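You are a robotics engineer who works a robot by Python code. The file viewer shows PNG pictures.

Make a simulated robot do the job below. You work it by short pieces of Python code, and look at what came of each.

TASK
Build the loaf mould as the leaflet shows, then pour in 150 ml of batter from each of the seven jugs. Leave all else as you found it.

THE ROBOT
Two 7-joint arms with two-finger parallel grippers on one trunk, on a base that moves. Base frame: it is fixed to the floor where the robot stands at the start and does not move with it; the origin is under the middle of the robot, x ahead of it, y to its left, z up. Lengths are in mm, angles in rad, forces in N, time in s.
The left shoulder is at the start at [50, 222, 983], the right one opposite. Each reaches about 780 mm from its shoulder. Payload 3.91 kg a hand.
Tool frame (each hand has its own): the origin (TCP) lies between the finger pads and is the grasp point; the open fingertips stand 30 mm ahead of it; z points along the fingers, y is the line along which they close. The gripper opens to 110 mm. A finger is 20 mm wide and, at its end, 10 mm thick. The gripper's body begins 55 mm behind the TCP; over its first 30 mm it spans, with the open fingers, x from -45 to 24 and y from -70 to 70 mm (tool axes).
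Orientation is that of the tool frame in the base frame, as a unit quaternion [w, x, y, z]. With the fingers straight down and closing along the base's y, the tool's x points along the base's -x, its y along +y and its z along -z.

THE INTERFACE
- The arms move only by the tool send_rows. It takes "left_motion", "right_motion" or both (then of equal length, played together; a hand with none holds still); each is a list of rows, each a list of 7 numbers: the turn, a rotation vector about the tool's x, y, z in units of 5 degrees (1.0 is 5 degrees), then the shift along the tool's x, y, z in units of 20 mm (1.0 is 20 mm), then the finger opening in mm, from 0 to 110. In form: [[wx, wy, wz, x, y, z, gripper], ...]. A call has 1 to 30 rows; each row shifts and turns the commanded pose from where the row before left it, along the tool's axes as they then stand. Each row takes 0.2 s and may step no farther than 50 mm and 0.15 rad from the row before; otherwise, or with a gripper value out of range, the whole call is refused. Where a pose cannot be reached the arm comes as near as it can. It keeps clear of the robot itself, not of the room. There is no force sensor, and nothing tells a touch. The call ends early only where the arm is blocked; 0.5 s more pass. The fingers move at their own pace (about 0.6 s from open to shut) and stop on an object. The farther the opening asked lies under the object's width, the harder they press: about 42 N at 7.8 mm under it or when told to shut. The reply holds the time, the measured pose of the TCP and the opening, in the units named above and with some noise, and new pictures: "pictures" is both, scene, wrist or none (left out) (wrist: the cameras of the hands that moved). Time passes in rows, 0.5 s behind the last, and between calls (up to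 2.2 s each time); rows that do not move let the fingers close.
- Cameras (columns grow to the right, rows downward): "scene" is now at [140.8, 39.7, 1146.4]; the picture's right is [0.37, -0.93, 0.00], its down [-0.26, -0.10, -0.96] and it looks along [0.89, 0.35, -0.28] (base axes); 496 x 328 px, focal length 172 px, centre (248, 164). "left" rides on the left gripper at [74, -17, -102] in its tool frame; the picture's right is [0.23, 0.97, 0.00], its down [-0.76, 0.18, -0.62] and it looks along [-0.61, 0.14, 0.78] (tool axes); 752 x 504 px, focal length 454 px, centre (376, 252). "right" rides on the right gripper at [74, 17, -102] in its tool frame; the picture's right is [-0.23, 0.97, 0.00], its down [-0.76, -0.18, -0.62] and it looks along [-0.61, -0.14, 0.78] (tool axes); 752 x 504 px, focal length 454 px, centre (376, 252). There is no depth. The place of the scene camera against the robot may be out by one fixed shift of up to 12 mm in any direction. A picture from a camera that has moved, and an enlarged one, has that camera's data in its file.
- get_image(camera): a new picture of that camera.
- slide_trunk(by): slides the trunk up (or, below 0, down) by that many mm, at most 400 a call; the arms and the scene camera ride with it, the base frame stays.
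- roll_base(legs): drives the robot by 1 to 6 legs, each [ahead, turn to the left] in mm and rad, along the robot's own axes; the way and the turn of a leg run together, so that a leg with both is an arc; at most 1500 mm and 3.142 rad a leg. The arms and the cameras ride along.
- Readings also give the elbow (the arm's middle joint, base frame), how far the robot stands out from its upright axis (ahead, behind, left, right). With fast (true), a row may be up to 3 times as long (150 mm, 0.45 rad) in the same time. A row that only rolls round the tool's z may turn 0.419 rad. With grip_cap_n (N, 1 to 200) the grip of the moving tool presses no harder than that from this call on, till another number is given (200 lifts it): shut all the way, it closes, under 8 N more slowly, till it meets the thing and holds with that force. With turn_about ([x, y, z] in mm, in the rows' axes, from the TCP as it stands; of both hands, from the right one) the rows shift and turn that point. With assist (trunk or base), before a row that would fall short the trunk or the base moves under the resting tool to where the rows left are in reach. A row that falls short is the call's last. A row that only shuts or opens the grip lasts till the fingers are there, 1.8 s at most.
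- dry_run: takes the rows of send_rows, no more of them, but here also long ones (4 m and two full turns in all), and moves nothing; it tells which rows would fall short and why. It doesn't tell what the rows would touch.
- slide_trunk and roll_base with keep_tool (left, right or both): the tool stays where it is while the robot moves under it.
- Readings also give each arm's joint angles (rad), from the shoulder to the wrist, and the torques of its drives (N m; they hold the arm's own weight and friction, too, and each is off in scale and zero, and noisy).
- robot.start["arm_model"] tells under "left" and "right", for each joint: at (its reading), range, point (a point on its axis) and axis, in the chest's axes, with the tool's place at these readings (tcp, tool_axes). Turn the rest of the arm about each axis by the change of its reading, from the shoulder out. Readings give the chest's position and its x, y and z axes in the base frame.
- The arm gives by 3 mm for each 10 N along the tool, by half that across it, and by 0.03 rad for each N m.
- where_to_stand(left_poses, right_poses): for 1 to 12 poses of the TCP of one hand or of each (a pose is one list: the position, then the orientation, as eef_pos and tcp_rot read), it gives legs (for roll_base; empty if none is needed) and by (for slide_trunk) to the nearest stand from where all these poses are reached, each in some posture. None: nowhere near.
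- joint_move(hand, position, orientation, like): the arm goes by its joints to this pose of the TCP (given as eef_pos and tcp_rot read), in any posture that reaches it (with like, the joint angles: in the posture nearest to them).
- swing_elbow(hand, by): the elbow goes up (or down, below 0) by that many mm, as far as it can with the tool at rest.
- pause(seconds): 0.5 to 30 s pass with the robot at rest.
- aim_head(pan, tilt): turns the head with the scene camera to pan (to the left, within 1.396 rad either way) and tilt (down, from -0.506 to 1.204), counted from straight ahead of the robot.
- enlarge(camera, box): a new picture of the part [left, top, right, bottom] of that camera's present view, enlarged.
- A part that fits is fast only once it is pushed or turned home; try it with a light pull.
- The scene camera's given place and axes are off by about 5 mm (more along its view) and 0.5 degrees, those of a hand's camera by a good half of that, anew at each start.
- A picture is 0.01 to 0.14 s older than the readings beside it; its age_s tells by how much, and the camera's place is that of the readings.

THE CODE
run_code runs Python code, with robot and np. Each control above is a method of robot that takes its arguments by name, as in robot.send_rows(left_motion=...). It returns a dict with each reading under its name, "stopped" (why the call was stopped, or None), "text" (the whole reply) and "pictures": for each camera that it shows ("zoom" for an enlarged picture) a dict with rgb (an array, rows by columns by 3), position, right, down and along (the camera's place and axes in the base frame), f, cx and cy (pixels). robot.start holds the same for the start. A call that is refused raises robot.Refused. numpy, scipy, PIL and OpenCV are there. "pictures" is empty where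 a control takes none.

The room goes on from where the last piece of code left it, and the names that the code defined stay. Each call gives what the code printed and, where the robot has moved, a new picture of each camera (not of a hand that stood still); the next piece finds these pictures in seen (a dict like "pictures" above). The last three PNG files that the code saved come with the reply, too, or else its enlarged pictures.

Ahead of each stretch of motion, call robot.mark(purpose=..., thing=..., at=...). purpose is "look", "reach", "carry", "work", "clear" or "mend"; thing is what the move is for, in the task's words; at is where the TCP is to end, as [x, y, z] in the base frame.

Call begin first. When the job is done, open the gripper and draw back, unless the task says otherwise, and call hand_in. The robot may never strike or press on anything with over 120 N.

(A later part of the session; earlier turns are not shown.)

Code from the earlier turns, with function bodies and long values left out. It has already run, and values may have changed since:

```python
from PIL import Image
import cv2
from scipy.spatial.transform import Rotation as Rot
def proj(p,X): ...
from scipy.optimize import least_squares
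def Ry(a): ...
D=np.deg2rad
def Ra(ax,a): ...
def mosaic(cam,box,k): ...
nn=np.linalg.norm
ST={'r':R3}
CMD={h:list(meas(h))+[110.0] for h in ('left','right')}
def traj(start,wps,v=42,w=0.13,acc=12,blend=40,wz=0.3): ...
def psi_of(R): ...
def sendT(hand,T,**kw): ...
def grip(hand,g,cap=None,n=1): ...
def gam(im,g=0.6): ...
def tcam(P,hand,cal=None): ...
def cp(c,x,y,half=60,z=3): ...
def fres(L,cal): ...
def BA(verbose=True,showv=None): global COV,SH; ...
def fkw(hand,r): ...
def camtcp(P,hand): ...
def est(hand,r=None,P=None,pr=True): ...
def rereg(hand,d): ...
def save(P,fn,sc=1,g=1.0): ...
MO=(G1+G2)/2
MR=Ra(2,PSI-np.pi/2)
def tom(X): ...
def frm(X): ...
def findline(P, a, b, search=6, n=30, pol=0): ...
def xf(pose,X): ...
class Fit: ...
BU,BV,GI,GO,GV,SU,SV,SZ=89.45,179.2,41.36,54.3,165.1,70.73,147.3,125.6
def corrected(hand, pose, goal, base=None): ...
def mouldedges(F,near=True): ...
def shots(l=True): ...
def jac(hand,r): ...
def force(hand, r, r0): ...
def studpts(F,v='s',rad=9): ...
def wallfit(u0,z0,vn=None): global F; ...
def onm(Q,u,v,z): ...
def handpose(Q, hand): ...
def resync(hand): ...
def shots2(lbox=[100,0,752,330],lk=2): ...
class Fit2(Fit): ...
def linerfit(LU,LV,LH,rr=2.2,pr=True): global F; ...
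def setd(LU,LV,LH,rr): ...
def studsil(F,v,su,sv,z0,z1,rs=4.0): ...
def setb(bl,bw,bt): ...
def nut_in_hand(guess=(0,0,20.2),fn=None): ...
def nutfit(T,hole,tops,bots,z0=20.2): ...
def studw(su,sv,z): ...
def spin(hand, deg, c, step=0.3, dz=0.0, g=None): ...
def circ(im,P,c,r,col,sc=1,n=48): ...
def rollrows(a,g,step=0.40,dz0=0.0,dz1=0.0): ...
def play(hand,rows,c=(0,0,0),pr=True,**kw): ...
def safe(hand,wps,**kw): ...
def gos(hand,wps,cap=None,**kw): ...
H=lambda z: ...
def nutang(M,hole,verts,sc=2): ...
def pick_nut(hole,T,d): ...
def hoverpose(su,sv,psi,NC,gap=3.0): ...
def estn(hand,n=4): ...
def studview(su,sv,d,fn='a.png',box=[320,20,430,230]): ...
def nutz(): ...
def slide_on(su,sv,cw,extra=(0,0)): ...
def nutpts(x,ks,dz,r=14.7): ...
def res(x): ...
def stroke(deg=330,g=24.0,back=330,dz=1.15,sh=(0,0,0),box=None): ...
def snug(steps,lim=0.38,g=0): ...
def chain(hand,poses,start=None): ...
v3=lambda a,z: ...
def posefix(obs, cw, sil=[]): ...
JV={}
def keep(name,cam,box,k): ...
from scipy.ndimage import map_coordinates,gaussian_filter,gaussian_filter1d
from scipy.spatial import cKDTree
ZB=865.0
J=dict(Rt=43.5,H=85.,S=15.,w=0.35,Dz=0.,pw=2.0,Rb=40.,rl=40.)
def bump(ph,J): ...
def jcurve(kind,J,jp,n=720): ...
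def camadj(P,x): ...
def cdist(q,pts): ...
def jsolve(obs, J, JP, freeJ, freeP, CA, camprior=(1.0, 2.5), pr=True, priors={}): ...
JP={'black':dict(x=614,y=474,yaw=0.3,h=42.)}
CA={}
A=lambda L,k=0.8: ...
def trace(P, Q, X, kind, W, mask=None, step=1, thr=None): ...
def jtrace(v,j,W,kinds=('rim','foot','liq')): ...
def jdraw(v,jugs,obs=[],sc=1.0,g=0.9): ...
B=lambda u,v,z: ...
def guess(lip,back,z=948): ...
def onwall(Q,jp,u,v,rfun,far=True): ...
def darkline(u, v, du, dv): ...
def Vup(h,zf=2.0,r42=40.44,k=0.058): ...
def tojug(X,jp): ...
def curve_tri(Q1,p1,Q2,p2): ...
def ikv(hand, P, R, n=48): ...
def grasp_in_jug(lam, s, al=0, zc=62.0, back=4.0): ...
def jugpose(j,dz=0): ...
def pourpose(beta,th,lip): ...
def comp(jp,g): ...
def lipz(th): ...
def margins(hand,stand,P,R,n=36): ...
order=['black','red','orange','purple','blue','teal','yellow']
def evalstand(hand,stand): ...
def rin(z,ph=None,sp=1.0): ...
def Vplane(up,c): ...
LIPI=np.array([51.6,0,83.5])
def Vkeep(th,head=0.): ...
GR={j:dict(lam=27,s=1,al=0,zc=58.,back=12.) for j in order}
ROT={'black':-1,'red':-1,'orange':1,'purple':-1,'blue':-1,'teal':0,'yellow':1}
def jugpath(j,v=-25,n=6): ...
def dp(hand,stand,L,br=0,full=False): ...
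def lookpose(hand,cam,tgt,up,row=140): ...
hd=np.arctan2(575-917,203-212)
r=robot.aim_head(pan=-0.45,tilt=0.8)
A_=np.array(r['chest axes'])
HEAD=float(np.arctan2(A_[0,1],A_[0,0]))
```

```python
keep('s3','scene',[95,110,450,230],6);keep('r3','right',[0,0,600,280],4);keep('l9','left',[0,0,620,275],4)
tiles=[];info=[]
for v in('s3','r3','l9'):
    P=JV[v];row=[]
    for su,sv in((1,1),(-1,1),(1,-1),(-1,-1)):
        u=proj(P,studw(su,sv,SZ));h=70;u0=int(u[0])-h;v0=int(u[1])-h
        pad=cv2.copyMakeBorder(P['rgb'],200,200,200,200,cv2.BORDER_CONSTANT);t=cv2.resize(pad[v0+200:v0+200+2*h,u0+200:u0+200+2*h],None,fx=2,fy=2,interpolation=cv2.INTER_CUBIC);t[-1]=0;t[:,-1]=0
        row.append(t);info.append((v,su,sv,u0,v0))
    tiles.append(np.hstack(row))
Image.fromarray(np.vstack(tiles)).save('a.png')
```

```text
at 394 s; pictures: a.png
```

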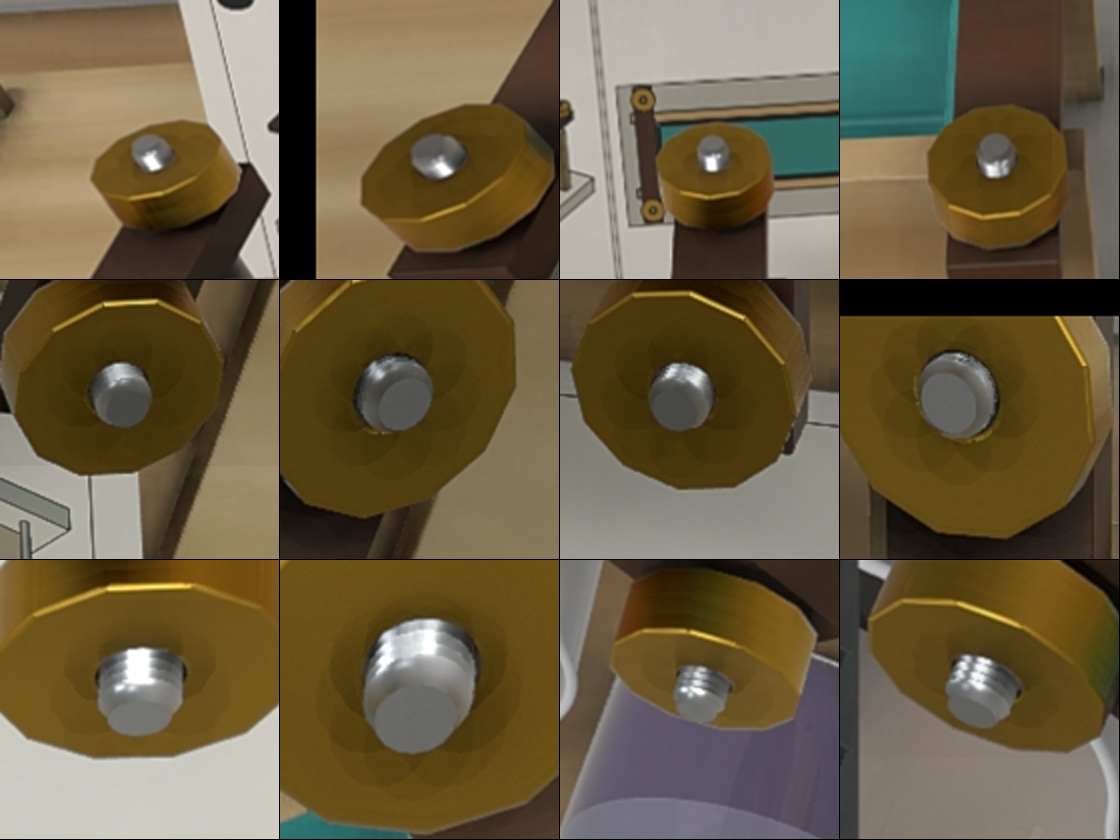

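```python
pk=[(146,144),(430,147),(712,143),(994,144),(126,405),(406,402),(680,406),(950,403),(136,718),(412,719),(697,714),(976,714)]
ob=[(v,studw(su,sv,SZ),np.array([u0+(a%280+.5)/2-.5,v0+(b%280+.5)/2-.5])) for (v,su,sv,u0,v0),(a,b) in zip(info,pk)]
vs=['s3','r3','l9'];c0=np.array([680,600,0.])
def Tm(X,x): return (np.array(X)-c0)@Ra(2,x[2]/1000).T+c0+[x[0],x[1],0]
def res(x): return np.concatenate([proj(camadj(JV[v],x[3+6*vs.index(v):9+6*vs.index(v)]),Tm(X,x))-u for v,X,u in ob]+[(x[3:].reshape(3,6)/[1.2,1.2,1.2,2.5,2.5,2.5]).ravel()])
f=least_squares(res,np.zeros(21));print(f.x[:3],f.x[3:].reshape(3,6),np.sqrt((f.fun[:24]**2).mean()))
x=f.x[:3].copy()
for i,v in enumerate(vs): CA[v]=f.x[3+6*i:9+6*i].copy()
JP0={j:dict(JP[j]) for j in JP};MO_old=MO.copy();MR_old=MR.copy()
MO=Tm(MO,x);MR=Ra(2,x[2]/1000)@MR;BETA=np.rad2deg(np.arctan2(-MR[1,1],-MR[0,1]))
for j in JP: JP[j]['x'],JP[j]['y'],_=Tm([JP[j]['x'],JP[j]['y'],0],x);JP[j]['yaw']+=x[2]/1000
print(MO,BETA)
use={'black':['s3','r3'],'red':['s3','r3'],'orange':['s3','r3'],'purple':['s3','r3'],'blue':['s3','r3'],'teal':['s3'],'yellow':['l9']}
for W_ in(12,6,4):
    obs=[o for j in use for v in use[j] for o in jtrace(v,j,W_)];obs=[(v,j,k,p[::2],s) for v,j,k,p,s in obs]
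    f=jsolve(obs,J,JP,[],['x','y','yaw','h'],CA,camprior=None,pr=W_<5)
Image.fromarray(jdraw('s3',list(JP),obs)[:,850:]).save('a.png')
```

```text
[-0.65 -1.88  1.4 ] [[ 0.6   0.65 -0.54 -0.11  0.07  0.77]
 [-0.17  0.86 -0.63 -2.74 -0.12  0.48]
 [-0.43 -1.51 -1.26  1.78  0.06 -1.4 ]] 0.5260020321535781
[677.36 745.15 885.37] -92.6708596788528
black.x 631.776(0.13)  black.y 474.119(0.09)  black.yaw -0.048(0.00)  black.h 43.769(0.36)  blue.x 821.489(0.19)  blue.y 255.350(0.13)  blue.yaw 0.026(0.01)  blue.h 44.135(0.33)  orange.x 772.112(0.09)  orange.y 440.883(0.08)  orange.yaw 1.570(0.01)  orange.h 44.116(0.24)  purple.x 935.129(0.12)  purple.y 369.818(0.10)  purple.yaw 0.073(0.00)  purple.h 44.091(0.24)  red.x 625.071(0.14)  red.y 366.132(0.12)  red.yaw -0.012(0.01)  red.h 44.098(0.22)  teal.x 770.265(0.22)  teal.y 96.317(0.22)  teal.yaw -1.597(0.02)  teal.h 44.153(0.34)  yellow.x 590.845(0.35)  yellow.y -83.438(0.43)  yellow.yaw 3.142(0.04)  yellow.h 44.048(0.24)
rms 0.5869102627571388
at 394 s; pictures: a.png
```

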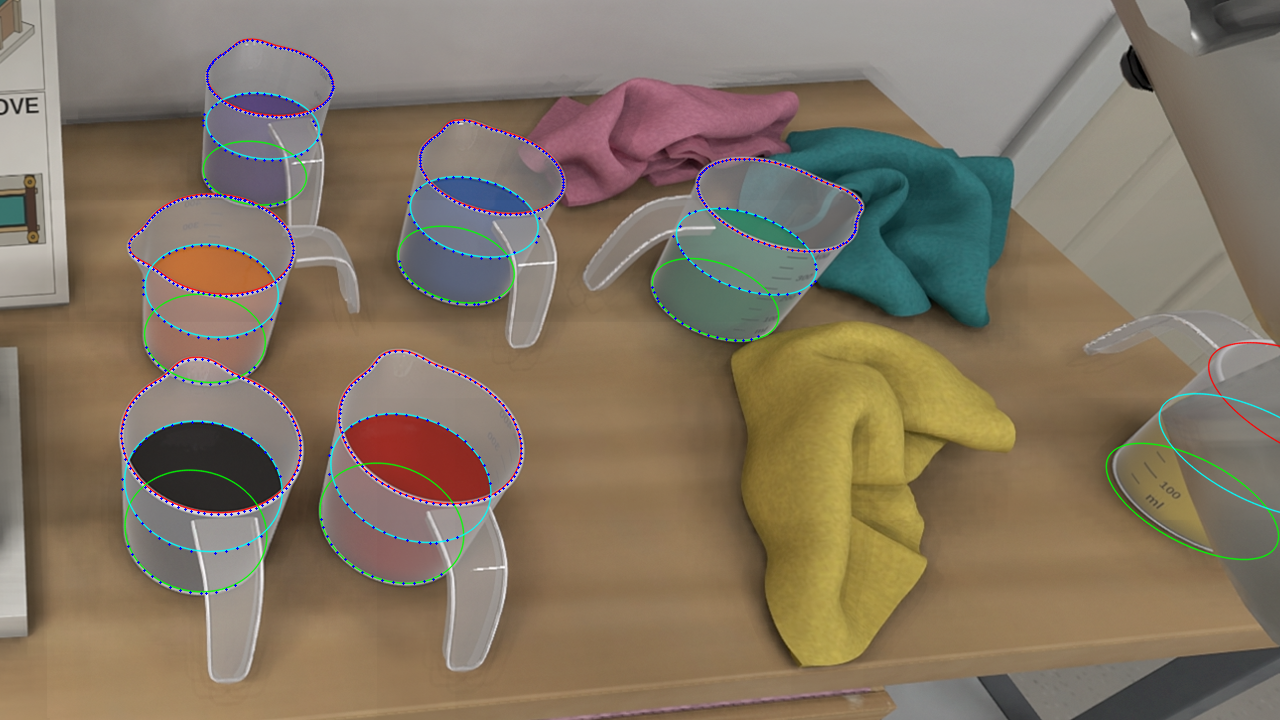

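```python
for j,l,a in(('black',5,-32),('red',0,32),('orange',10,0),('purple',23,0),('blue',17,0),('teal',8,0),('yellow',0,0)): GR[j].update(lam=l,al=a,s=-1,zc=52.,back=6.)
r=ST['r'];STAND=(r['chest position'][0],r['chest position'][1],HEAD,r['chest position'][2])
print({j:round(dp('right',STAND,jugpath(j,v=-30),br=1),2) for j in order})
def hover_of(j,up=90): 
    p,R=comp(jugpose(j),grasp_in_jug(**GR[j]));return p+[0,0,up],R
ph,Rh=hover_of('black');p=CMD['right'][0]
wps=[(ph+[0,15,110],Rh,104,None,60),(ph,Rh,100)]
print(chain('right',[(w[0],w[1]) for w in wps]+jugpath('black',v=-30)))
print(safe('right',wps))
```

```text
{'black': np.float64(0.36), 'red': np.float64(0.33), 'orange': np.float64(0.49), 'purple': np.float64(0.26), 'blue': np.float64(0.32), 'teal': np.float64(0.33), 'yellow': np.float64(0.37)}
every row is in reach
True
at 394 s; pictures: scene
```

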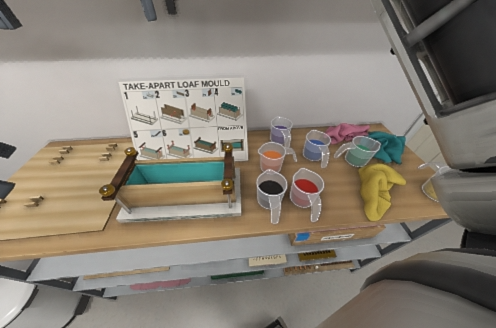

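```python
robot.mark(purpose='reach',thing='black jug',at=[float(v) for v in hover_of('black',0)[0]])
gos('right',wps)
d=est('right')
def handview(name,box=[120,0,640,340],k=3,hand='right',d=None):
    # hand camera with its pose from the averaged readings
    M=mosaic(hand,box,k);T=tcam(M,hand);d=est(hand,pr=False) if d is None else d
    p,R,g=CMD[hand];p=p+d[:3];R=Rot.from_rotvec(d[3:]/1000).as_matrix()@R
    W=dict(T);W['position']=p+R@T['position']
    for k_ in('right','down','along'): W[k_]=R@T[k_]
    W['hand']=(p,R);W['T']={k_:T[k_] for k_ in('position','right','down','along','f','cx','cy')};W['box']=box;W['k']=k;W['t']=ST['r']['time'];W['d']=d;JV[name]=W;return W
W=handview('rb0',d=d);Image.fromarray(jdraw('rb0',['black','red'],sc=0.8)).save('a.png')
```

```text
14 rows
t 397.2 right pos [ 631.3  474.4 1013.4] err [-0.05 -0.02  0.42] roterr(mrad) [-0.81 -2.66  0.87] psi 145.3 grip 100.9 chest z 1231.3 stopped None
   q [1.974, 0.972, -2.152, 2.152, -1.595, 1.292, -1.059] tau [8.29, -3.16, 4.48, 0.18, -0.01, -0.08, -0.12] elbow [564.5, 214.5, 1292.7]
reading/fk/cam minus cmd
[[-0.05 -0.02  0.42 -0.81 -2.66  0.87]
 [-0.3   1.02  0.05 -2.65 -3.04  0.72]
 [-0.34  0.62  0.44 -1.4  -3.26  0.73]]
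at 397 s; pictures: scene, right, a.png
```

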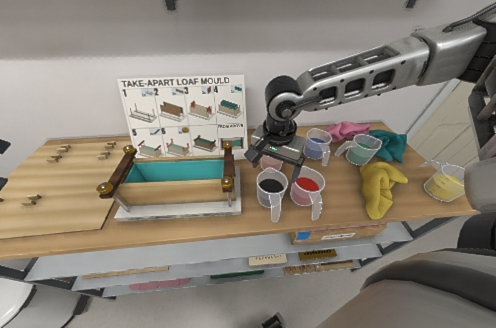

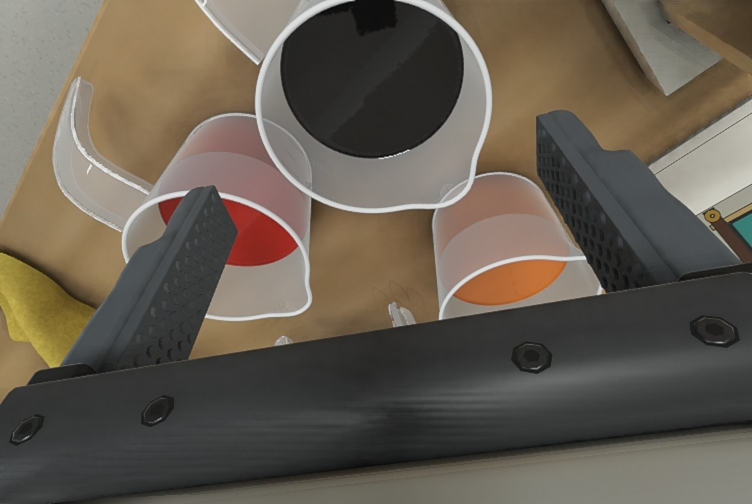

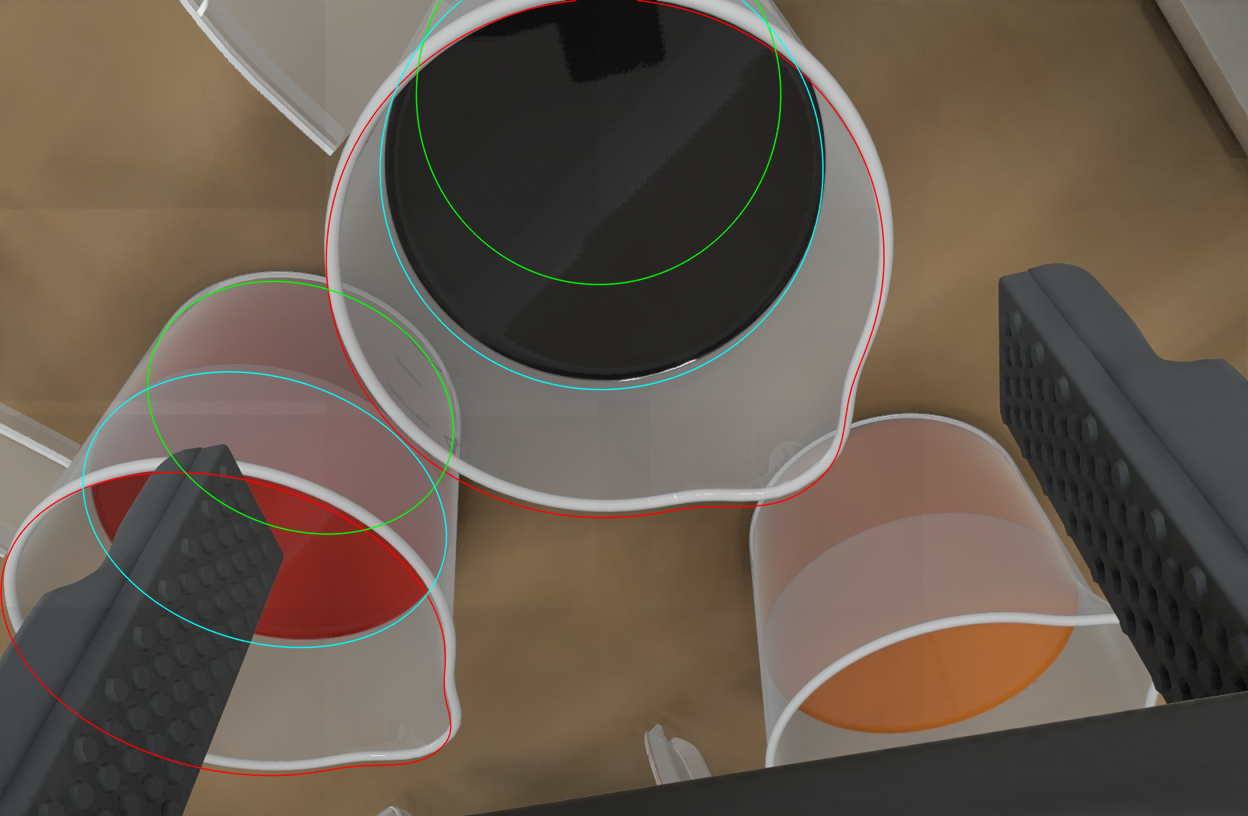

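```python
def refit(v,j,Ws=(22,10,5),free=('x','y','yaw','z')):
    JP[j].setdefault('z',ZB)
    for W_ in Ws:
        obs=[(v_,j_,k,p[::2],s) for v_,j_,k,p,s in jtrace(v,j,W_)]
        jsolve(obs,J,JP,[],list(free),CA,camprior=None,pr=W_==Ws[-1])
    return obs
JPs={j:dict(JP[j]) for j in JP}
JP['black']['h']=44.1
refit('rb0','black');refit('rb0','red');refit('rb0','orange')
def jugpose(j,dz=0): return np.array([JP[j]['x'],JP[j]['y'],JP[j].get('z',ZB)+dz]),Ra(2,JP[j]['yaw'])
for j in('black','red','orange'): print(j,[round(JP[j][k]-JPs[j].get(k,ZB),2) for k in('x','y','z','yaw')])
```

```text
black.x 631.579(0.05)  black.y 475.265(0.06)  black.yaw -0.052(0.01)  black.z 862.636(0.11)
rms 0.21386731048232188
red.x 625.505(0.07)  red.y 366.908(0.15)  red.yaw -0.008(0.01)  red.z 862.382(0.19)
rms 0.3521890287192228
orange.x 771.062(0.30)  orange.y 442.253(0.15)  orange.yaw 1.570(0.01)  orange.z 862.754(0.33)
rms 0.3008357731129779
black [np.float64(-0.2), np.float64(1.15), np.float64(-2.36), np.float64(-0.0)]
red [np.float64(0.43), np.float64(0.78), np.float64(-2.62), np.float64(0.0)]
orange [np.float64(-1.05), np.float64(1.37), np.float64(-2.25), np.float64(0.0)]
at 397 s; pictures: none, as the robot has not moved
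```

```python
pg,Rg=hover_of('black',0);dd=JV['rb0']['d'];pg=pg-dd[:3]*[1,1,0.5]
robot.mark(purpose='reach',thing='black jug',at=[float(v) for v in pg])
gos('right',[(pg,Rg,100)],v=20,acc=8)
d=est('right');rpre=ST['r']
grip('right',0,cap=30)
d=est('right');force('right',ST['r'],rpre)
W=handview('rb1',box=[130,0,700,380],d=d);Image.fromarray(jdraw('rb1',['black'],sc=0.75)).save('a.png')
```

```text
7 rows
t 399.0 right pos [630.6 475.  919.8] err [-0.78 -0.03 -0.66] roterr(mrad) [-0.87 -2.55  6.94] psi 145.4 grip 100.9 chest z 1233.2 stopped None
   q [1.695, 0.922, -2.173, 2.063, -1.838, 1.141, -0.988] tau [8.99, -0.72, 4.3, 1.31, -0.08, -0.13, -0.08] elbow [581.6, 231.4, 1241.7]
reading/fk/cam minus cmd
[[-0.78 -0.03 -0.66 -0.87 -2.55  6.94]
 [-0.25 -0.43  0.72 -0.79 -2.33  3.48]
 [ 0.33 -1.   -0.45 -3.26 -1.29  5.64]]
t 400.0 right pos [630.8 475.2 920. ] err [-0.58  0.17 -0.46] roterr(mrad) [-3.01 -4.15 -3.85] psi 144.8 grip 87.1 chest z 1233.2 stopped None
   q [1.695, 0.922, -2.173, 2.063, -1.838, 1.143, -0.979] tau [9.34, -1.28, 4.04, 1.31, -0.04, -0.03, -0.1] elbow [581.6, 231.4, 1241.7]
reading/fk/cam minus cmd
[[-0.58  0.17 -0.46 -3.01 -4.15 -3.85]
 [-0.23 -0.8   0.77 -2.11 -2.84 -5.64]
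 [-0.05 -1.33  1.07 -1.66 -1.58 -4.33]]
F [ 0.32  1.46 -0.09] M [-0.39, 0.11, -0.01]
at 400 s; pictures: scene, right, a.png
```

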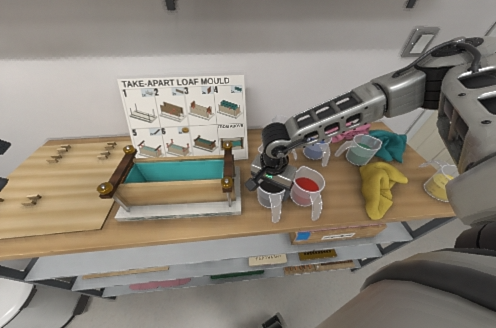

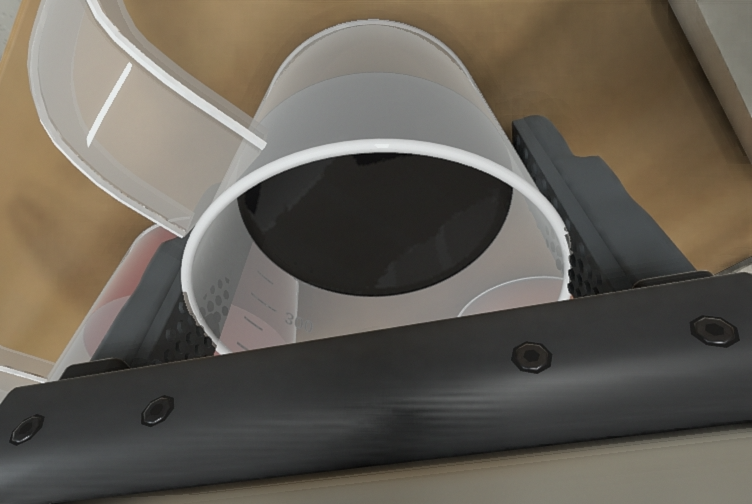

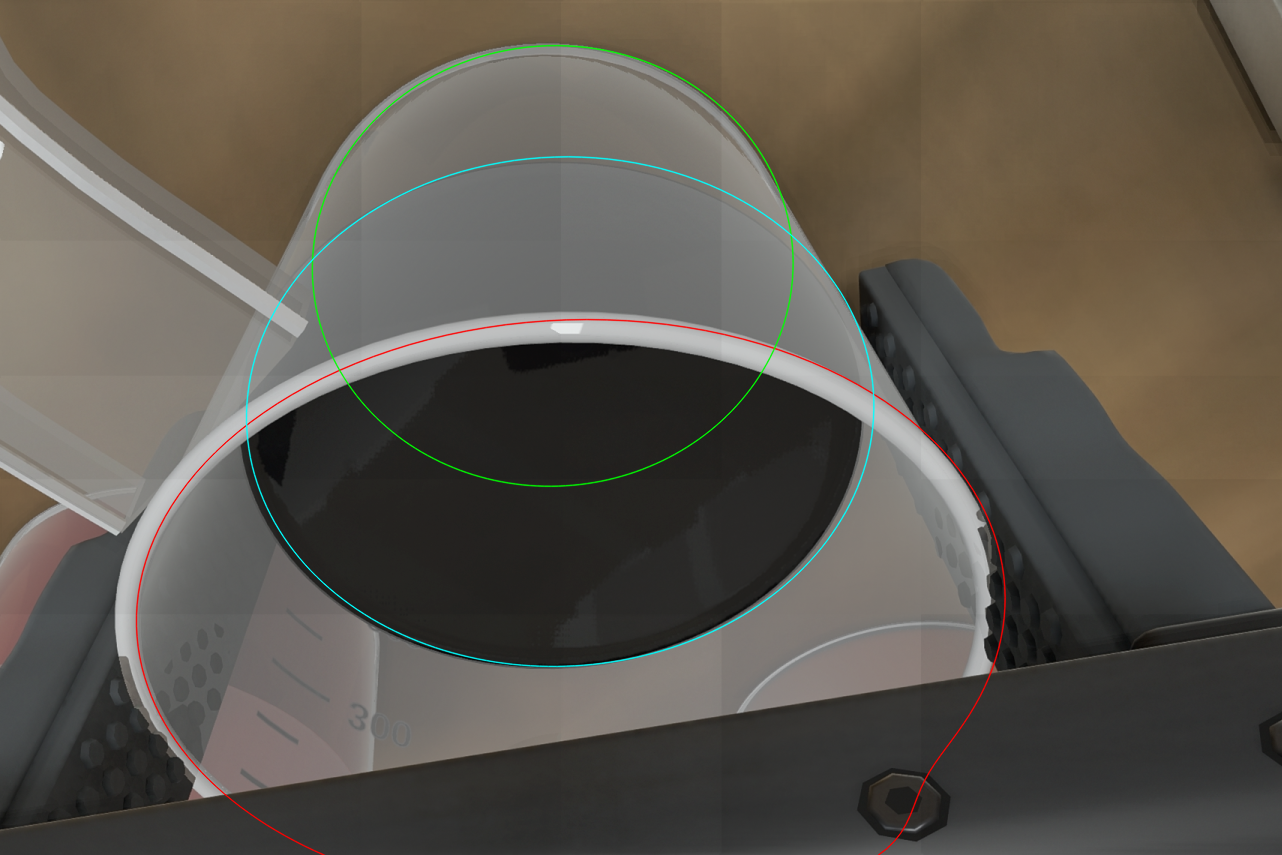

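```python
def bodymask(P,q):
    # True where the gripper's body does not hide the picture (right hand)
    u=q[:,0]/P['k']+P['box'][0];v=q[:,1]/P['k']+P['box'][1]
    return v<376-(u-60)*(376-272)/(752-60)-7
def trace2(P,X,kind,W,mask=None,thr=None):
    T=P['T'];q=proj(T,X);t=np.gradient(q,axis=0);t/=np.linalg.norm(t,axis=1)[:,None]+1e-9;nr=np.stack([t[:,1],-t[:,0]],1)
    ppm=T['f']/((X-T['position'])@T['along']);im=P.get('imf');
    if im is None: im=P['imf']=gaussian_filter(P['rgb'].astype(np.float32),(0.8,0.8,0))
    Hh,Ww=im.shape[:2];out=[];idx=[];ok=bodymask(P,q)&(q[:,0]>W+6)&(q[:,0]<Ww-W-6)&(q[:,1]>W+6)&(q[:,1]<Hh-W-6)
    if mask is not None: ok&=mask
    for i in np.where(ok)[0]:
        hw=1.25*ppm[i] if kind=='rim' else 0;s=np.arange(-W-hw-12,W+hw+12.01,0.5)
        pp=q[i]+np.array([-4,-2,0,2,4])[:,None,None]*t[i]+s[None,:,None]*nr[i]
        pr=np.stack([map_coordinates(im[...,c],[pp[...,1],pp[...,0]],order=1,mode='nearest').mean(0) for c in range(3)],1)
        if kind=='rim':
            g=gaussian_filter1d(pr.min(1),3,order=1)*15;best=(-1e3,0)
            for h2 in np.arange(int(hw*2*0.8),int(hw*2*1.15)+1):
                v=np.full(len(s),-1e3);a,b=g[:-2*h2],-g[2*h2:];v[h2:-h2]=np.minimum(a,b)+0.25*(a+b);v[np.abs(s)>W]=-1e3;k=int(v.argmax())
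                if v[k]>best[0]: best=(v[k],k)
            sc,k=best
        else:
            v=np.linalg.norm(gaussian_filter1d(pr,2.5,axis=0,order=1),axis=1)*10;v[np.abs(s)>W]=-1e3;k=int(v.argmax());sc=v[k]
        if abs(s[k])>=W-0.6 or sc<(thr or (18 if kind=='rim' else 6)): continue
        out.append(q[i]+s[k]*nr[i]);idx.append(i)
    return np.array(out).reshape(-1,2),np.array(idx,int)
J['Rf']=39.3
def lcurve(kind,n=360,up=None,c=None):
    ph=np.linspace(-np.pi,np.pi,n+1)
    if kind=='rim': b=bump(ph,J);r=J['Rt']+J['S']*b;z=J['H']+0*ph
    elif kind=='foot': r=J['Rf']+0*ph;z=0*ph+0.6
    else:
        r0=J['rl']-42*J['kk'];a=up[0]*np.cos(ph)+up[1]*np.sin(ph);z=(c-r0*a)/(up[2]+J['kk']*a);r=r0+J['kk']*z
        fl=z<J['zf'];X=np.stack([r*np.cos(ph),r*np.sin(ph),z],1)
        if fl.any():
            h=np.array([up[0],up[1],0]);hn=nn(h);h=h/hn;tt=np.array([-h[1],h[0],0]);dist=(c-up[2]*J['zf'])/hn;half=np.sqrt(max((r0+J['kk']*J['zf'])**2-dist**2,0))
            pa=(ph-np.arctan2(h[1],h[0]))%(2*np.pi);f_=(pa[fl]-pa[fl].min())/max(np.ptp(pa[fl]),1e-9)
            X[fl]=h*dist+[0,0,J['zf']]+np.outer(half*(1-2*f_),tt)
        return X,ph
    return np.stack([r*np.cos(ph),r*np.sin(ph),z],1),ph
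def inhand(name,G,Ws=(20,8,4),pr=True):
    # G=(p,R): jug frame in the tool frame
    P=JV[name];T=P['T'];p,R=G
    for W_ in Ws:
        ob=[];camj=R.T@(T['position']-p)
        for kind in('rim','foot'):
            X,ph=lcurve(kind,240);Xt=X@R.T+p;m=np.abs(Xt[:,0]-0)>-1
            if kind=='rim': m=~((np.abs(Xt[:,1])>38)&(np.abs(Xt[:,0])<16))
            else:
                dv=camj[:2]-X[:,:2];m=(X[:,:2]*dv).sum(1)/J['Rf']/np.linalg.norm(dv,axis=1)>0.3
            ob.append((kind,trace2(P,Xt,kind,W_,m)[0]))
        def res(x):
            R2=Rot.from_rotvec(x[3:]/1000).as_matrix()@R;p2=p+R@[0,0,82]+x[:3]-R2@[0,0,82]
            return np.concatenate([cdist(proj(T,lcurve(k,720)[0]@R2.T+p2),pts)/1.2 for k,pts in ob if len(pts)]+[[(x[3:]@R[:,2])/0.5]])
        f=least_squares(res,np.zeros(6),loss='soft_l1',diff_step=None,x_scale=[1,1,1,10,10,10]);x=f.x
        R2=Rot.from_rotvec(x[3:]/1000).as_matrix()@R;p=p+R@[0,0,82]+x[:3]-R2@[0,0,82];R=R2
    P['G']=(p,R);P['ob']=ob;Rw=P['hand'][1]@R;up=Rw[2]
    if pr:
        sd=np.sqrt(np.diag(np.linalg.pinv(f.jac.T@f.jac)))
        print('rim centre in tool',p+R@[0,0,82.7],'slip(mrad)',1000*Rot.from_matrix(R@G[1].T).as_rotvec(),'sd',sd[3:5],'n',[len(o[1]) for o in ob],'med',round(np.median(np.abs(f.fun))*1.2,2))
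        print('tilt %.2f side %.2f'%(np.rad2deg(np.arctan2(-up[0],up[2])),np.rad2deg(np.arcsin(up[1]))))
    return p,R
def level(name,V0,Ws=(16,7,4),free=True,pr=True,fixup=None):
    P=JV[name];T=P['T'];p,R=P['G'];up=(P['hand'][1]@R)[2] if fixup is None else fixup
    from scipy.optimize import brentq
    c=brentq(lambda c:Vplane(up,c)-V0,-60,90);rimq=proj(T,lcurve('rim',720)[0]@R.T+p);up0=up.copy()
    for W_ in Ws:
        X,ph=lcurve('liq',240,up,c);Xt=X@R.T+p;q=proj(T,Xt)
        m=(cKDTree(rimq).query(q)[0]>W_+8*P['k'])&((X[:,2]<58)|((np.abs(ph)>0.7)&(X[:,2]<78)));m[:2]=m[-2:]=False
        pts,idx=trace2(P,Xt,'liq',W_,m);piv=X[idx].mean(0)
        def un(x):
            u=up0+[x[1]/1000*up0[2],x[2]/1000,-x[1]/1000*up0[0]];u/=nn(u);return u,u@piv+x[0]
        def res(x):
            u,cc=un(x);return np.concatenate([cdist(proj(T,lcurve('liq',720,u,cc)[0]@R.T+p),pts)/1.2,x[1:]/(30 if free else 0.01)])
        f=least_squares(res,[0,0,0],loss='soft_l1',x_scale=[1,10,10],diff_step=None);up,c=un(f.x)
    V_=Vplane(up,c);P['liq']=(up,c,pts);P['V']=V_
    if pr: print('V %.1f ml'%V_,'surface tilt %.2f side %.2f'%(np.rad2deg(np.arctan2(-up[0],up[2])),np.rad2deg(np.arcsin(up[1]))),'h at axis %.2f'%(c/up[2]),'head at lip %.2f'%(c-up@LIPI),'n',len(pts),'med',round(np.median(np.abs(f.fun))*1.2,2))
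    return V_
def hdraw(name,sc=0.6,g=0.8):
    P=JV[name];T=P['T'];p,R=P['G'];im=cv2.resize(gam(P['rgb'],g),None,fx=sc,fy=sc,interpolation=cv2.INTER_AREA).copy()
    cs=[(lcurve('rim')[0],(255,0,0)),(lcurve('foot')[0],(0,255,0))]+([(lcurve('liq',360,*P['liq'][:2])[0],(0,255,255))] if 'liq' in P else [])
    for X,col in cs:
        q=(proj(T,X@R.T+p)+0.5)*sc-0.5
        for u in q[::4]: cv2.circle(im,(int(u[0]*16),int(u[1]*16)),12,col,-1,cv2.LINE_AA,4)
    if 'liq' in P:
        for u in P['liq'][2][::2]: cv2.circle(im,tuple(int(a*16) for a in (u+0.5)*sc-0.5),14,(255,0,255),-1,cv2.LINE_AA,4)
    return im
def G_from_world(name,j):
    hp,hR=JV[name]['hand'];p,R=jugpose(j);return hR.T@(p-hp),hR.T@R
G=inhand('rb1',G_from_world('rb1','black'));level('rb1',216);level('rb1',216,free=False,fixup=np.array([0,0,1.]))
Image.fromarray(hdraw('rb1',0.7)).save('a.png')
```

```text
rim centre in tool [ -2.45  -0.31 -24.24] slip(mrad) [-0.06  1.41 -0.01] sd [0.45 0.27] n [86, 62] med 0.05
tilt 0.07 side 0.05
V 216.6 ml surface tilt -0.21 side -0.11 h at axis 44.03 head at lip -39.65 n 218 med 0.51
V 216.1 ml surface tilt -0.00 side -0.00 h at axis 43.95 head at lip -39.55 n 217 med 0.5
at 400 s; pictures: a.png
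```

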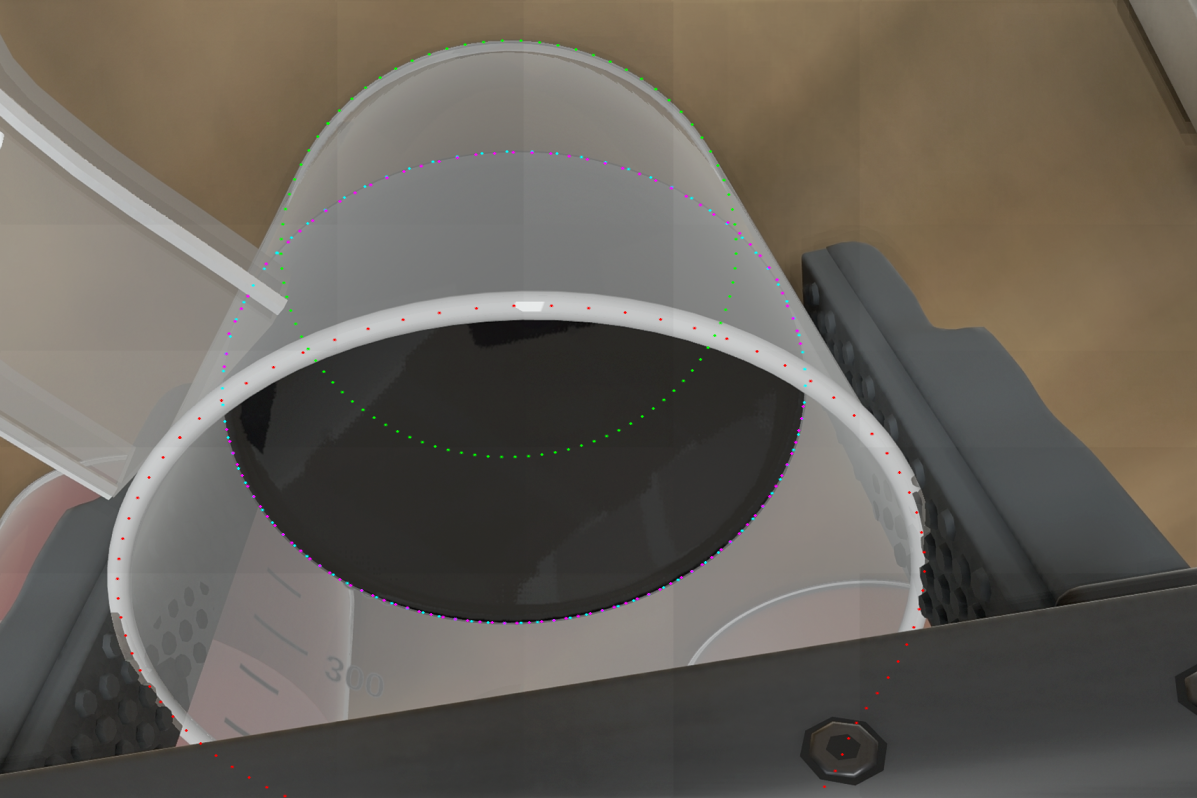

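```python
def boxpts(lo,hi,st=12):
    g=[np.linspace(a,b,max(2,int((b-a)/st)+1)) for a,b in zip(lo,hi)];X=np.stack(np.meshgrid(*g,indexing='ij'),-1).reshape(-1,3)
    return X[((X==np.array(lo))|(X==np.array(hi))).any(1)]
def cylpts(r0,r1,z0,z1,n=24,m=6): return np.array([[(r0+(r1-r0)*t)*np.cos(a),(r0+(r1-r0)*t)*np.sin(a),z0+(z1-z0)*t] for t in np.linspace(0,1,m) for a in np.linspace(0,2*np.pi,n,endpoint=False)])
def handpts(op=88): return np.vstack([boxpts([-45,-72,-135],[26,72,-55]),boxpts([48,-10,-135],[105,44,-78]),boxpts([-10,op/2,-55],[10,op/2+15,30],8),boxpts([-10,-op/2-15,-55],[10,-op/2,30],8),cylpts(50,50,-135,-240)])
JUGP=np.vstack([cylpts(40.5,45,0,84,36,8),cylpts(0,40,0,0,12,4),[[53.5,0,83]],[[x,y,z] for x,z in((-55,78),(-68,76),(-78,66),(-86,50),(-95,24),(-88,24)) for y in(-13,13)]])
def obstacles(skip):
    O=[frm(boxpts([-55,-165,0],[-41,165,93.6],6)),frm(boxpts([41,-165,0],[55,165,93.6],6)),frm(boxpts([-90,-180,-20],[90,180,0],8))]
    for sv in(1,-1):
        O.append(frm(boxpts([-87,sv*147.3-13,93],[87,sv*147.3+13,105],6)))
        for su in(1,-1): O.append(cylpts(15,15,105,122,16,3)+studw(su,sv,0));O.append(cylpts(4,4,0,126,6,20)+studw(su,sv,0))
    O.append(np.array([[809+149*t,y,865+262*t] for t in np.linspace(0,1,30) for y in np.linspace(522,943,45)]))
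    O.append(np.array([[1019,y,z] for y in np.arange(100,700,15) for z in np.arange(865,1398,15)]))
    for j in order:
        if j!=skip: p,R=jugpose(j);O.append(JUGP@R.T+p)
    return np.vstack(O)
def clearance(T,G,skip,op=88):
    O=obstacles(skip);tr=cKDTree(O);H_=handpts(op);out=[]
    for p,R,*_ in T:
        dh=tr.query(H_@R.T+p)[0].min();dj=tr.query((JUGP@G[1].T+G[0])@R.T+p)[0].min() if G is not None else 99;out.append((dh,dj))
    return np.array(out)
def hp(jp,G): Rh=jp[1]@G[1].T;return jp[0]-Rh@G[0],Rh
VL=-25.
def ppose(th,dz=0.): return pourpose(BETA,th,frm([0,VL,lipz(th)+dz-MO[2]]))
def carry_wps(j,G,th_end=32,n=4,start=None):
    p0,R0=jugpose(j);y0=np.rad2deg(JP[j]['yaw']);dy=(BETA-y0+180)%360-180
    if ROT[j]*dy<0: dy+=360*ROT[j]
    top=np.array([p0[0],p0[1],1032.]);pe,Re=ppose(16,32);L=[]
    for t in np.linspace(0,1,n+1)[1:]: L.append((top*(1-t)+pe*t,Ra(2,D(y0+dy*t))@Ra(1,D(16*max(0,2*t-1)))))
    p,R,g=CMD['right'] if start is None else start
    W_=[(p+[0,0,top[2]-p0[2]],R,0,None,60)]+[hp(x,G)+(0,None,40) for x in L]+[hp(ppose(th_end),G)+(0,)]
    return W_
wps=carry_wps('black',G);T=traj(CMD['right'],wps,v=30,w=0.1,acc=7);print(len(T));print(clearance(T,G,'black').round().T)
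print(clearance([hp(ppose(t),G) for t in(32,38,45,52,60,66)],G,'black').round().T)
print(safe('right',wps+[hp(ppose(t),G)+(0,) for t in(45,64)],v=30,w=0.1))
```

```text
29
[[13. 12. 12. 15. 42. 62. 70. 75. 75. 71. 66. 61. 56. 49. 50. 53. 61. 75. 79. 78. 76. 75. 74. 70. 61. 51. 43. 38. 36.]
 [19. 20. 20. 22. 25. 46. 67. 63. 54. 41. 30. 26. 23. 22. 25. 29. 37. 48. 53. 52. 51. 50. 50. 47. 40. 33. 27. 24. 22.]]
[[36. 34. 32. 29. 25. 22.]
 [22. 23. 24. 25. 25. 26.]]
True
at 400 s; pictures: scene
```

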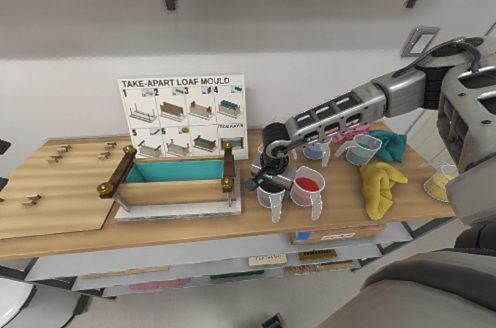

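```python
HOME={'black':(CMD['right'][0].copy(),CMD['right'][1].copy(),G)}
robot.mark(purpose='carry',thing='black jug',at=[float(v) for v in wps[-1][0]])
gos('right',wps,v=30,w=0.1,acc=7)
HB=[130,0,700,380]
def look(name,G,V,side=True,sc=0.55):
    W=handview(name,box=HB);G2=inhand(name,G);v=level(name,V);Image.fromarray(hdraw(name,sc)).save('a.png')
    if side:
        S=keep('s_'+name,'scene',[105,95,245,215],6);save(S,'b.png',1,0.8)
    return G2,v
G1,v=look('rb2',G,216)
```

```text
29 rows
t 406.1 right pos [ 679.5  776.6 1061.7] err [ 0.25 -1.2  -0.13] roterr(mrad) [ 2.74 -1.98 -4.09] psi 52.2 grip 87.1 chest z 1232.9 stopped None
   q [1.758, 0.295, -1.857, 1.393, -1.218, 0.909, 0.37] tau [14.06, 0.5, 6.53, -0.72, 0.17, -0.78, -0.14] elbow [617.2, 412.2, 1279.2]
rim centre in tool [ -2.45  -0.33 -24.25] slip(mrad) [-0.32 -3.47  0.03] sd [0.47 0.41] n [80, 62] med 0.07
tilt 31.95 side 0.05
V 216.4 ml surface tilt 32.13 side 0.33 h at axis 43.62 head at lip -6.33 n 130 med 0.96
at 406 s; pictures: scene, right, a.png, b.png
```

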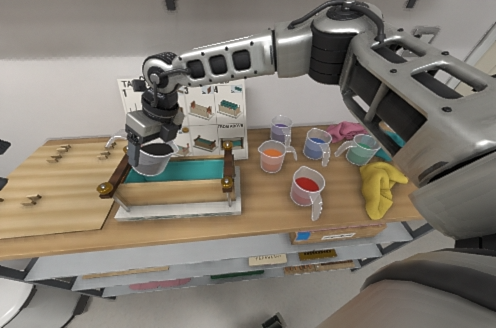

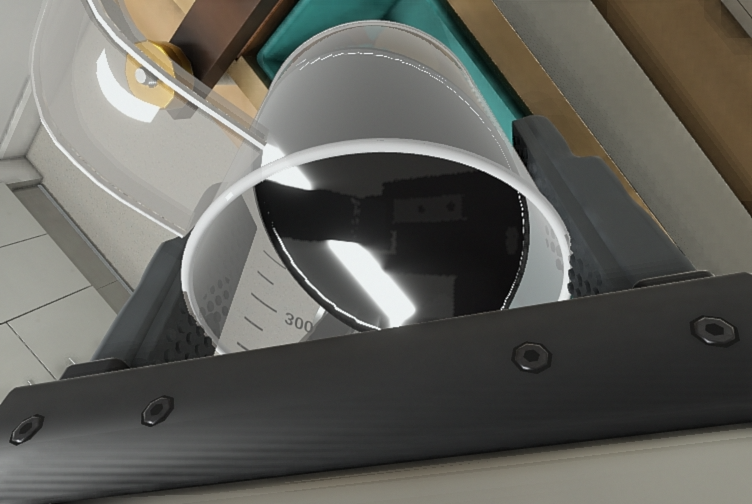

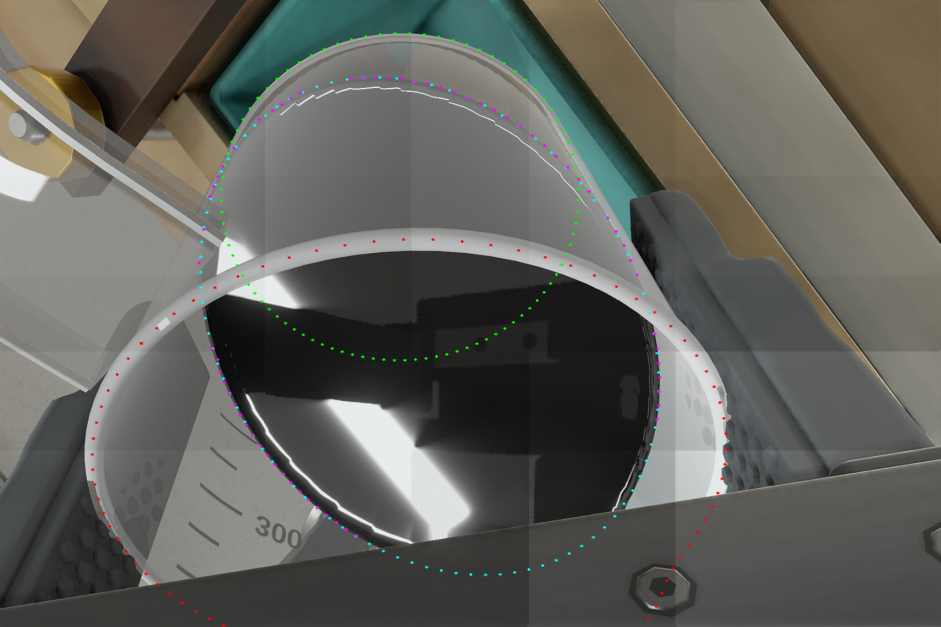

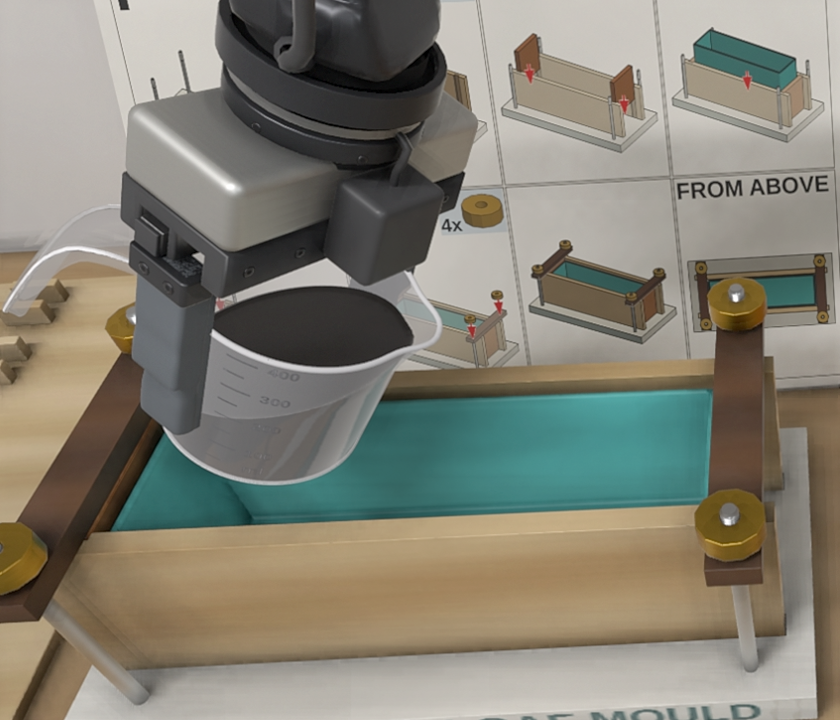

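```python
def tilt(th0,th1,G,rate=1.0,hold=0,dz0=0,dz1=0):
    n=max(1,int(np.ceil(abs(th1-th0)/rate)));T=[hp(ppose(th0+(th1-th0)*t,dz0+(dz1-dz0)*t),G)+(0,) for t in np.linspace(0,1,n+1)[1:]];T+=[T[-1]]*hold
    return sendT('right',T)
robot.mark(purpose='work',thing='black batter into the mould',at=[float(v) for v in hp(ppose(58),G)[0]])
tilt(32,50,G,1.1)
G1,v=look('rb3',G,135)
save(keep('lb3','left',[230,40,560,260],4),'c.png',0.7,0.8)
```

```text
t 409.9 right pos [ 678.6  772.5 1059.2] err [-0.42 -0.51 -0.18] roterr(mrad) [-1.06 -0.79  1.46] psi 46.5 grip 87.0 chest z 1233.0 stopped None
   q [1.658, 0.476, -1.82, 1.567, -1.269, 0.586, 0.3] tau [13.55, 0.13, 6.86, 0.29, 0.2, -1.0, -0.16] elbow [620.9, 358.8, 1250.4]
rim centre in tool [ -2.65  -0.34 -23.73] slip(mrad) [-0.49 -3.74  0.04] sd [0.35 0.26] n [75, 62] med 0.11
tilt 49.73 side 0.05
V 145.0 ml surface tilt 50.39 side 1.84 h at axis 27.58 head at lip 4.09 n 59 med 1.33
at 410 s; pictures: scene, right, a.png, b.png, c.png
```

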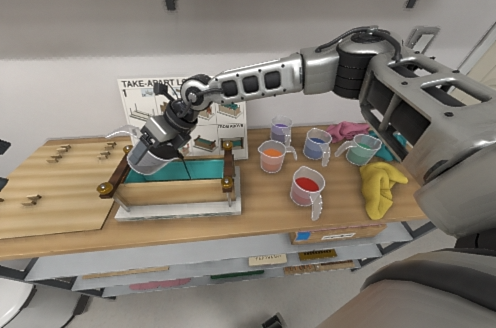

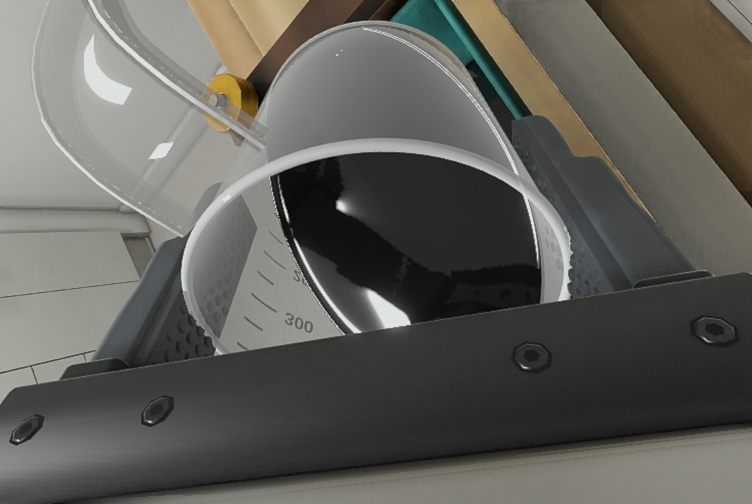

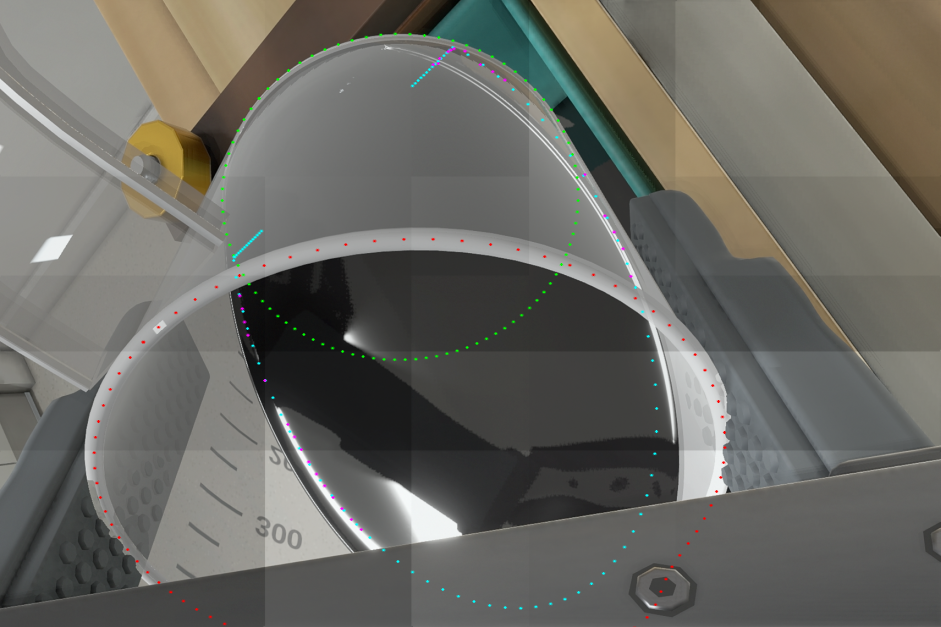

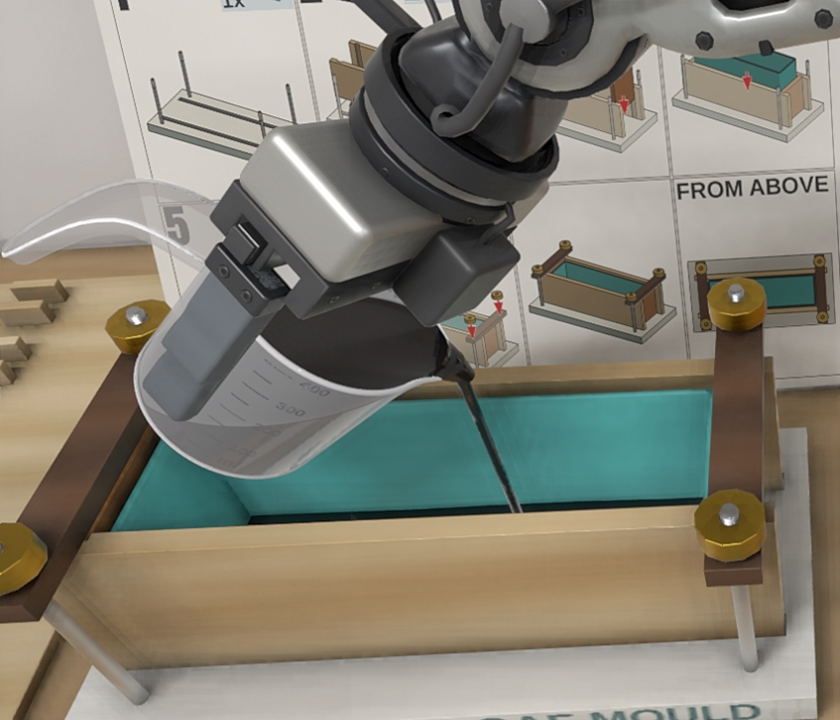

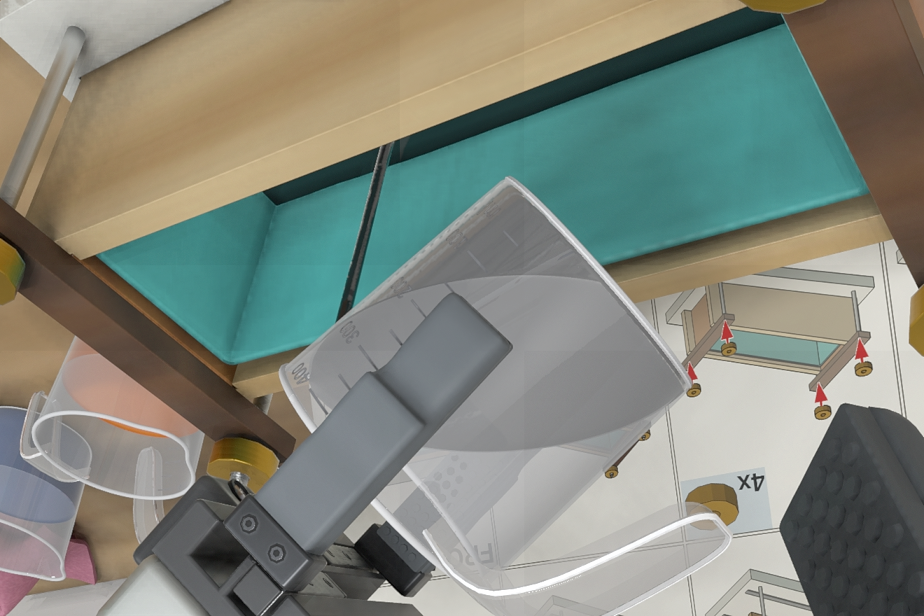

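```python
from matplotlib.path import Path as MPath
def vscan(name,lo=20,hi=235,up=None,pr=False):
    P=JV[name];T=P['T'];p,R=P['G'];up=(P['hand'][1]@R)[2] if up is None else up
    from scipy.optimize import brentq
    c0,c1=[brentq(lambda c:Vplane(up,c)-v,-70,90) for v in(lo,hi)];cs=np.arange(c0,c1,0.08)
    im=P.get('imf');rimq=proj(T,lcurve('rim',360)[0]@R.T+p);tr=cKDTree(rimq);poly=MPath(rimq);sc=[]
    for c in cs:
        X,ph=lcurve('liq',240,up,c);q=proj(T,X@R.T+p);t=np.gradient(q,axis=0);t/=np.linalg.norm(t,axis=1)[:,None]+1e-9;nr=np.stack([t[:,1],-t[:,0]],1)
        m=poly.contains_points(q)&(tr.query(q)[0]>10*P['k'])&bodymask(P,q)&((X[:,2]<58)|(np.abs(ph)>0.7));m[:2]=m[-2:]=False
        if m.sum()<8: sc.append(0);continue
        nr=nr*np.sign(((q-q.mean(0))*nr).sum(1))[:,None]
        S_=lambda o:np.stack([map_coordinates(im[...,k],[(q+o*nr)[m,1],(q+o*nr)[m,0]],order=1,mode='nearest') for k in range(3)],1)
        a,b,b2=S_(-2.5),S_(2.5),S_(9)
        sc.append(np.mean(np.clip((b.min(1)-a.min(1)),-30,40)-np.clip(np.abs(b2-b).max(1),0,40)))
    sc=np.array(sc);k=int(sc.argmax());return Vplane(up,cs[k]),cs[k],sc[k],up
def look(name,G,side=True,sc=0.5,draw=True,lo=20,hi=235):
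    W=handview(name,box=HB);G2=inhand(name,G);v,c,s_,up=vscan(name,lo,hi);print('t',robot.get_image(camera='right')['time'] if 0 else ST['r']['time'],'scan V %.1f score %.1f head %.2f'%(v,s_,c-up@LIPI))
    v2=level(name,v,Ws=(4,3))
    if draw: Image.fromarray(hdraw(name,sc)).save('a.png')
    if side:
        S=keep('s_'+name,'scene',[105,95,245,215],6);save(S,'b.png',0.8,0.8)
    return G2,v
for nm in('rb1','rb2','rb3'): print(nm,vscan(nm)[:3])
print(robot.get_image(camera='right')['text'][:300])
G1,v=look('rb4',G)
```

```text
Traceback (most recent call last):
  File "code180", line 1, in <module>
    from matplotlib.path import Path as MPath
ModuleNotFoundError: No module named 'matplotlib'
at 410 s; pictures: none, as the robot has not moved
```

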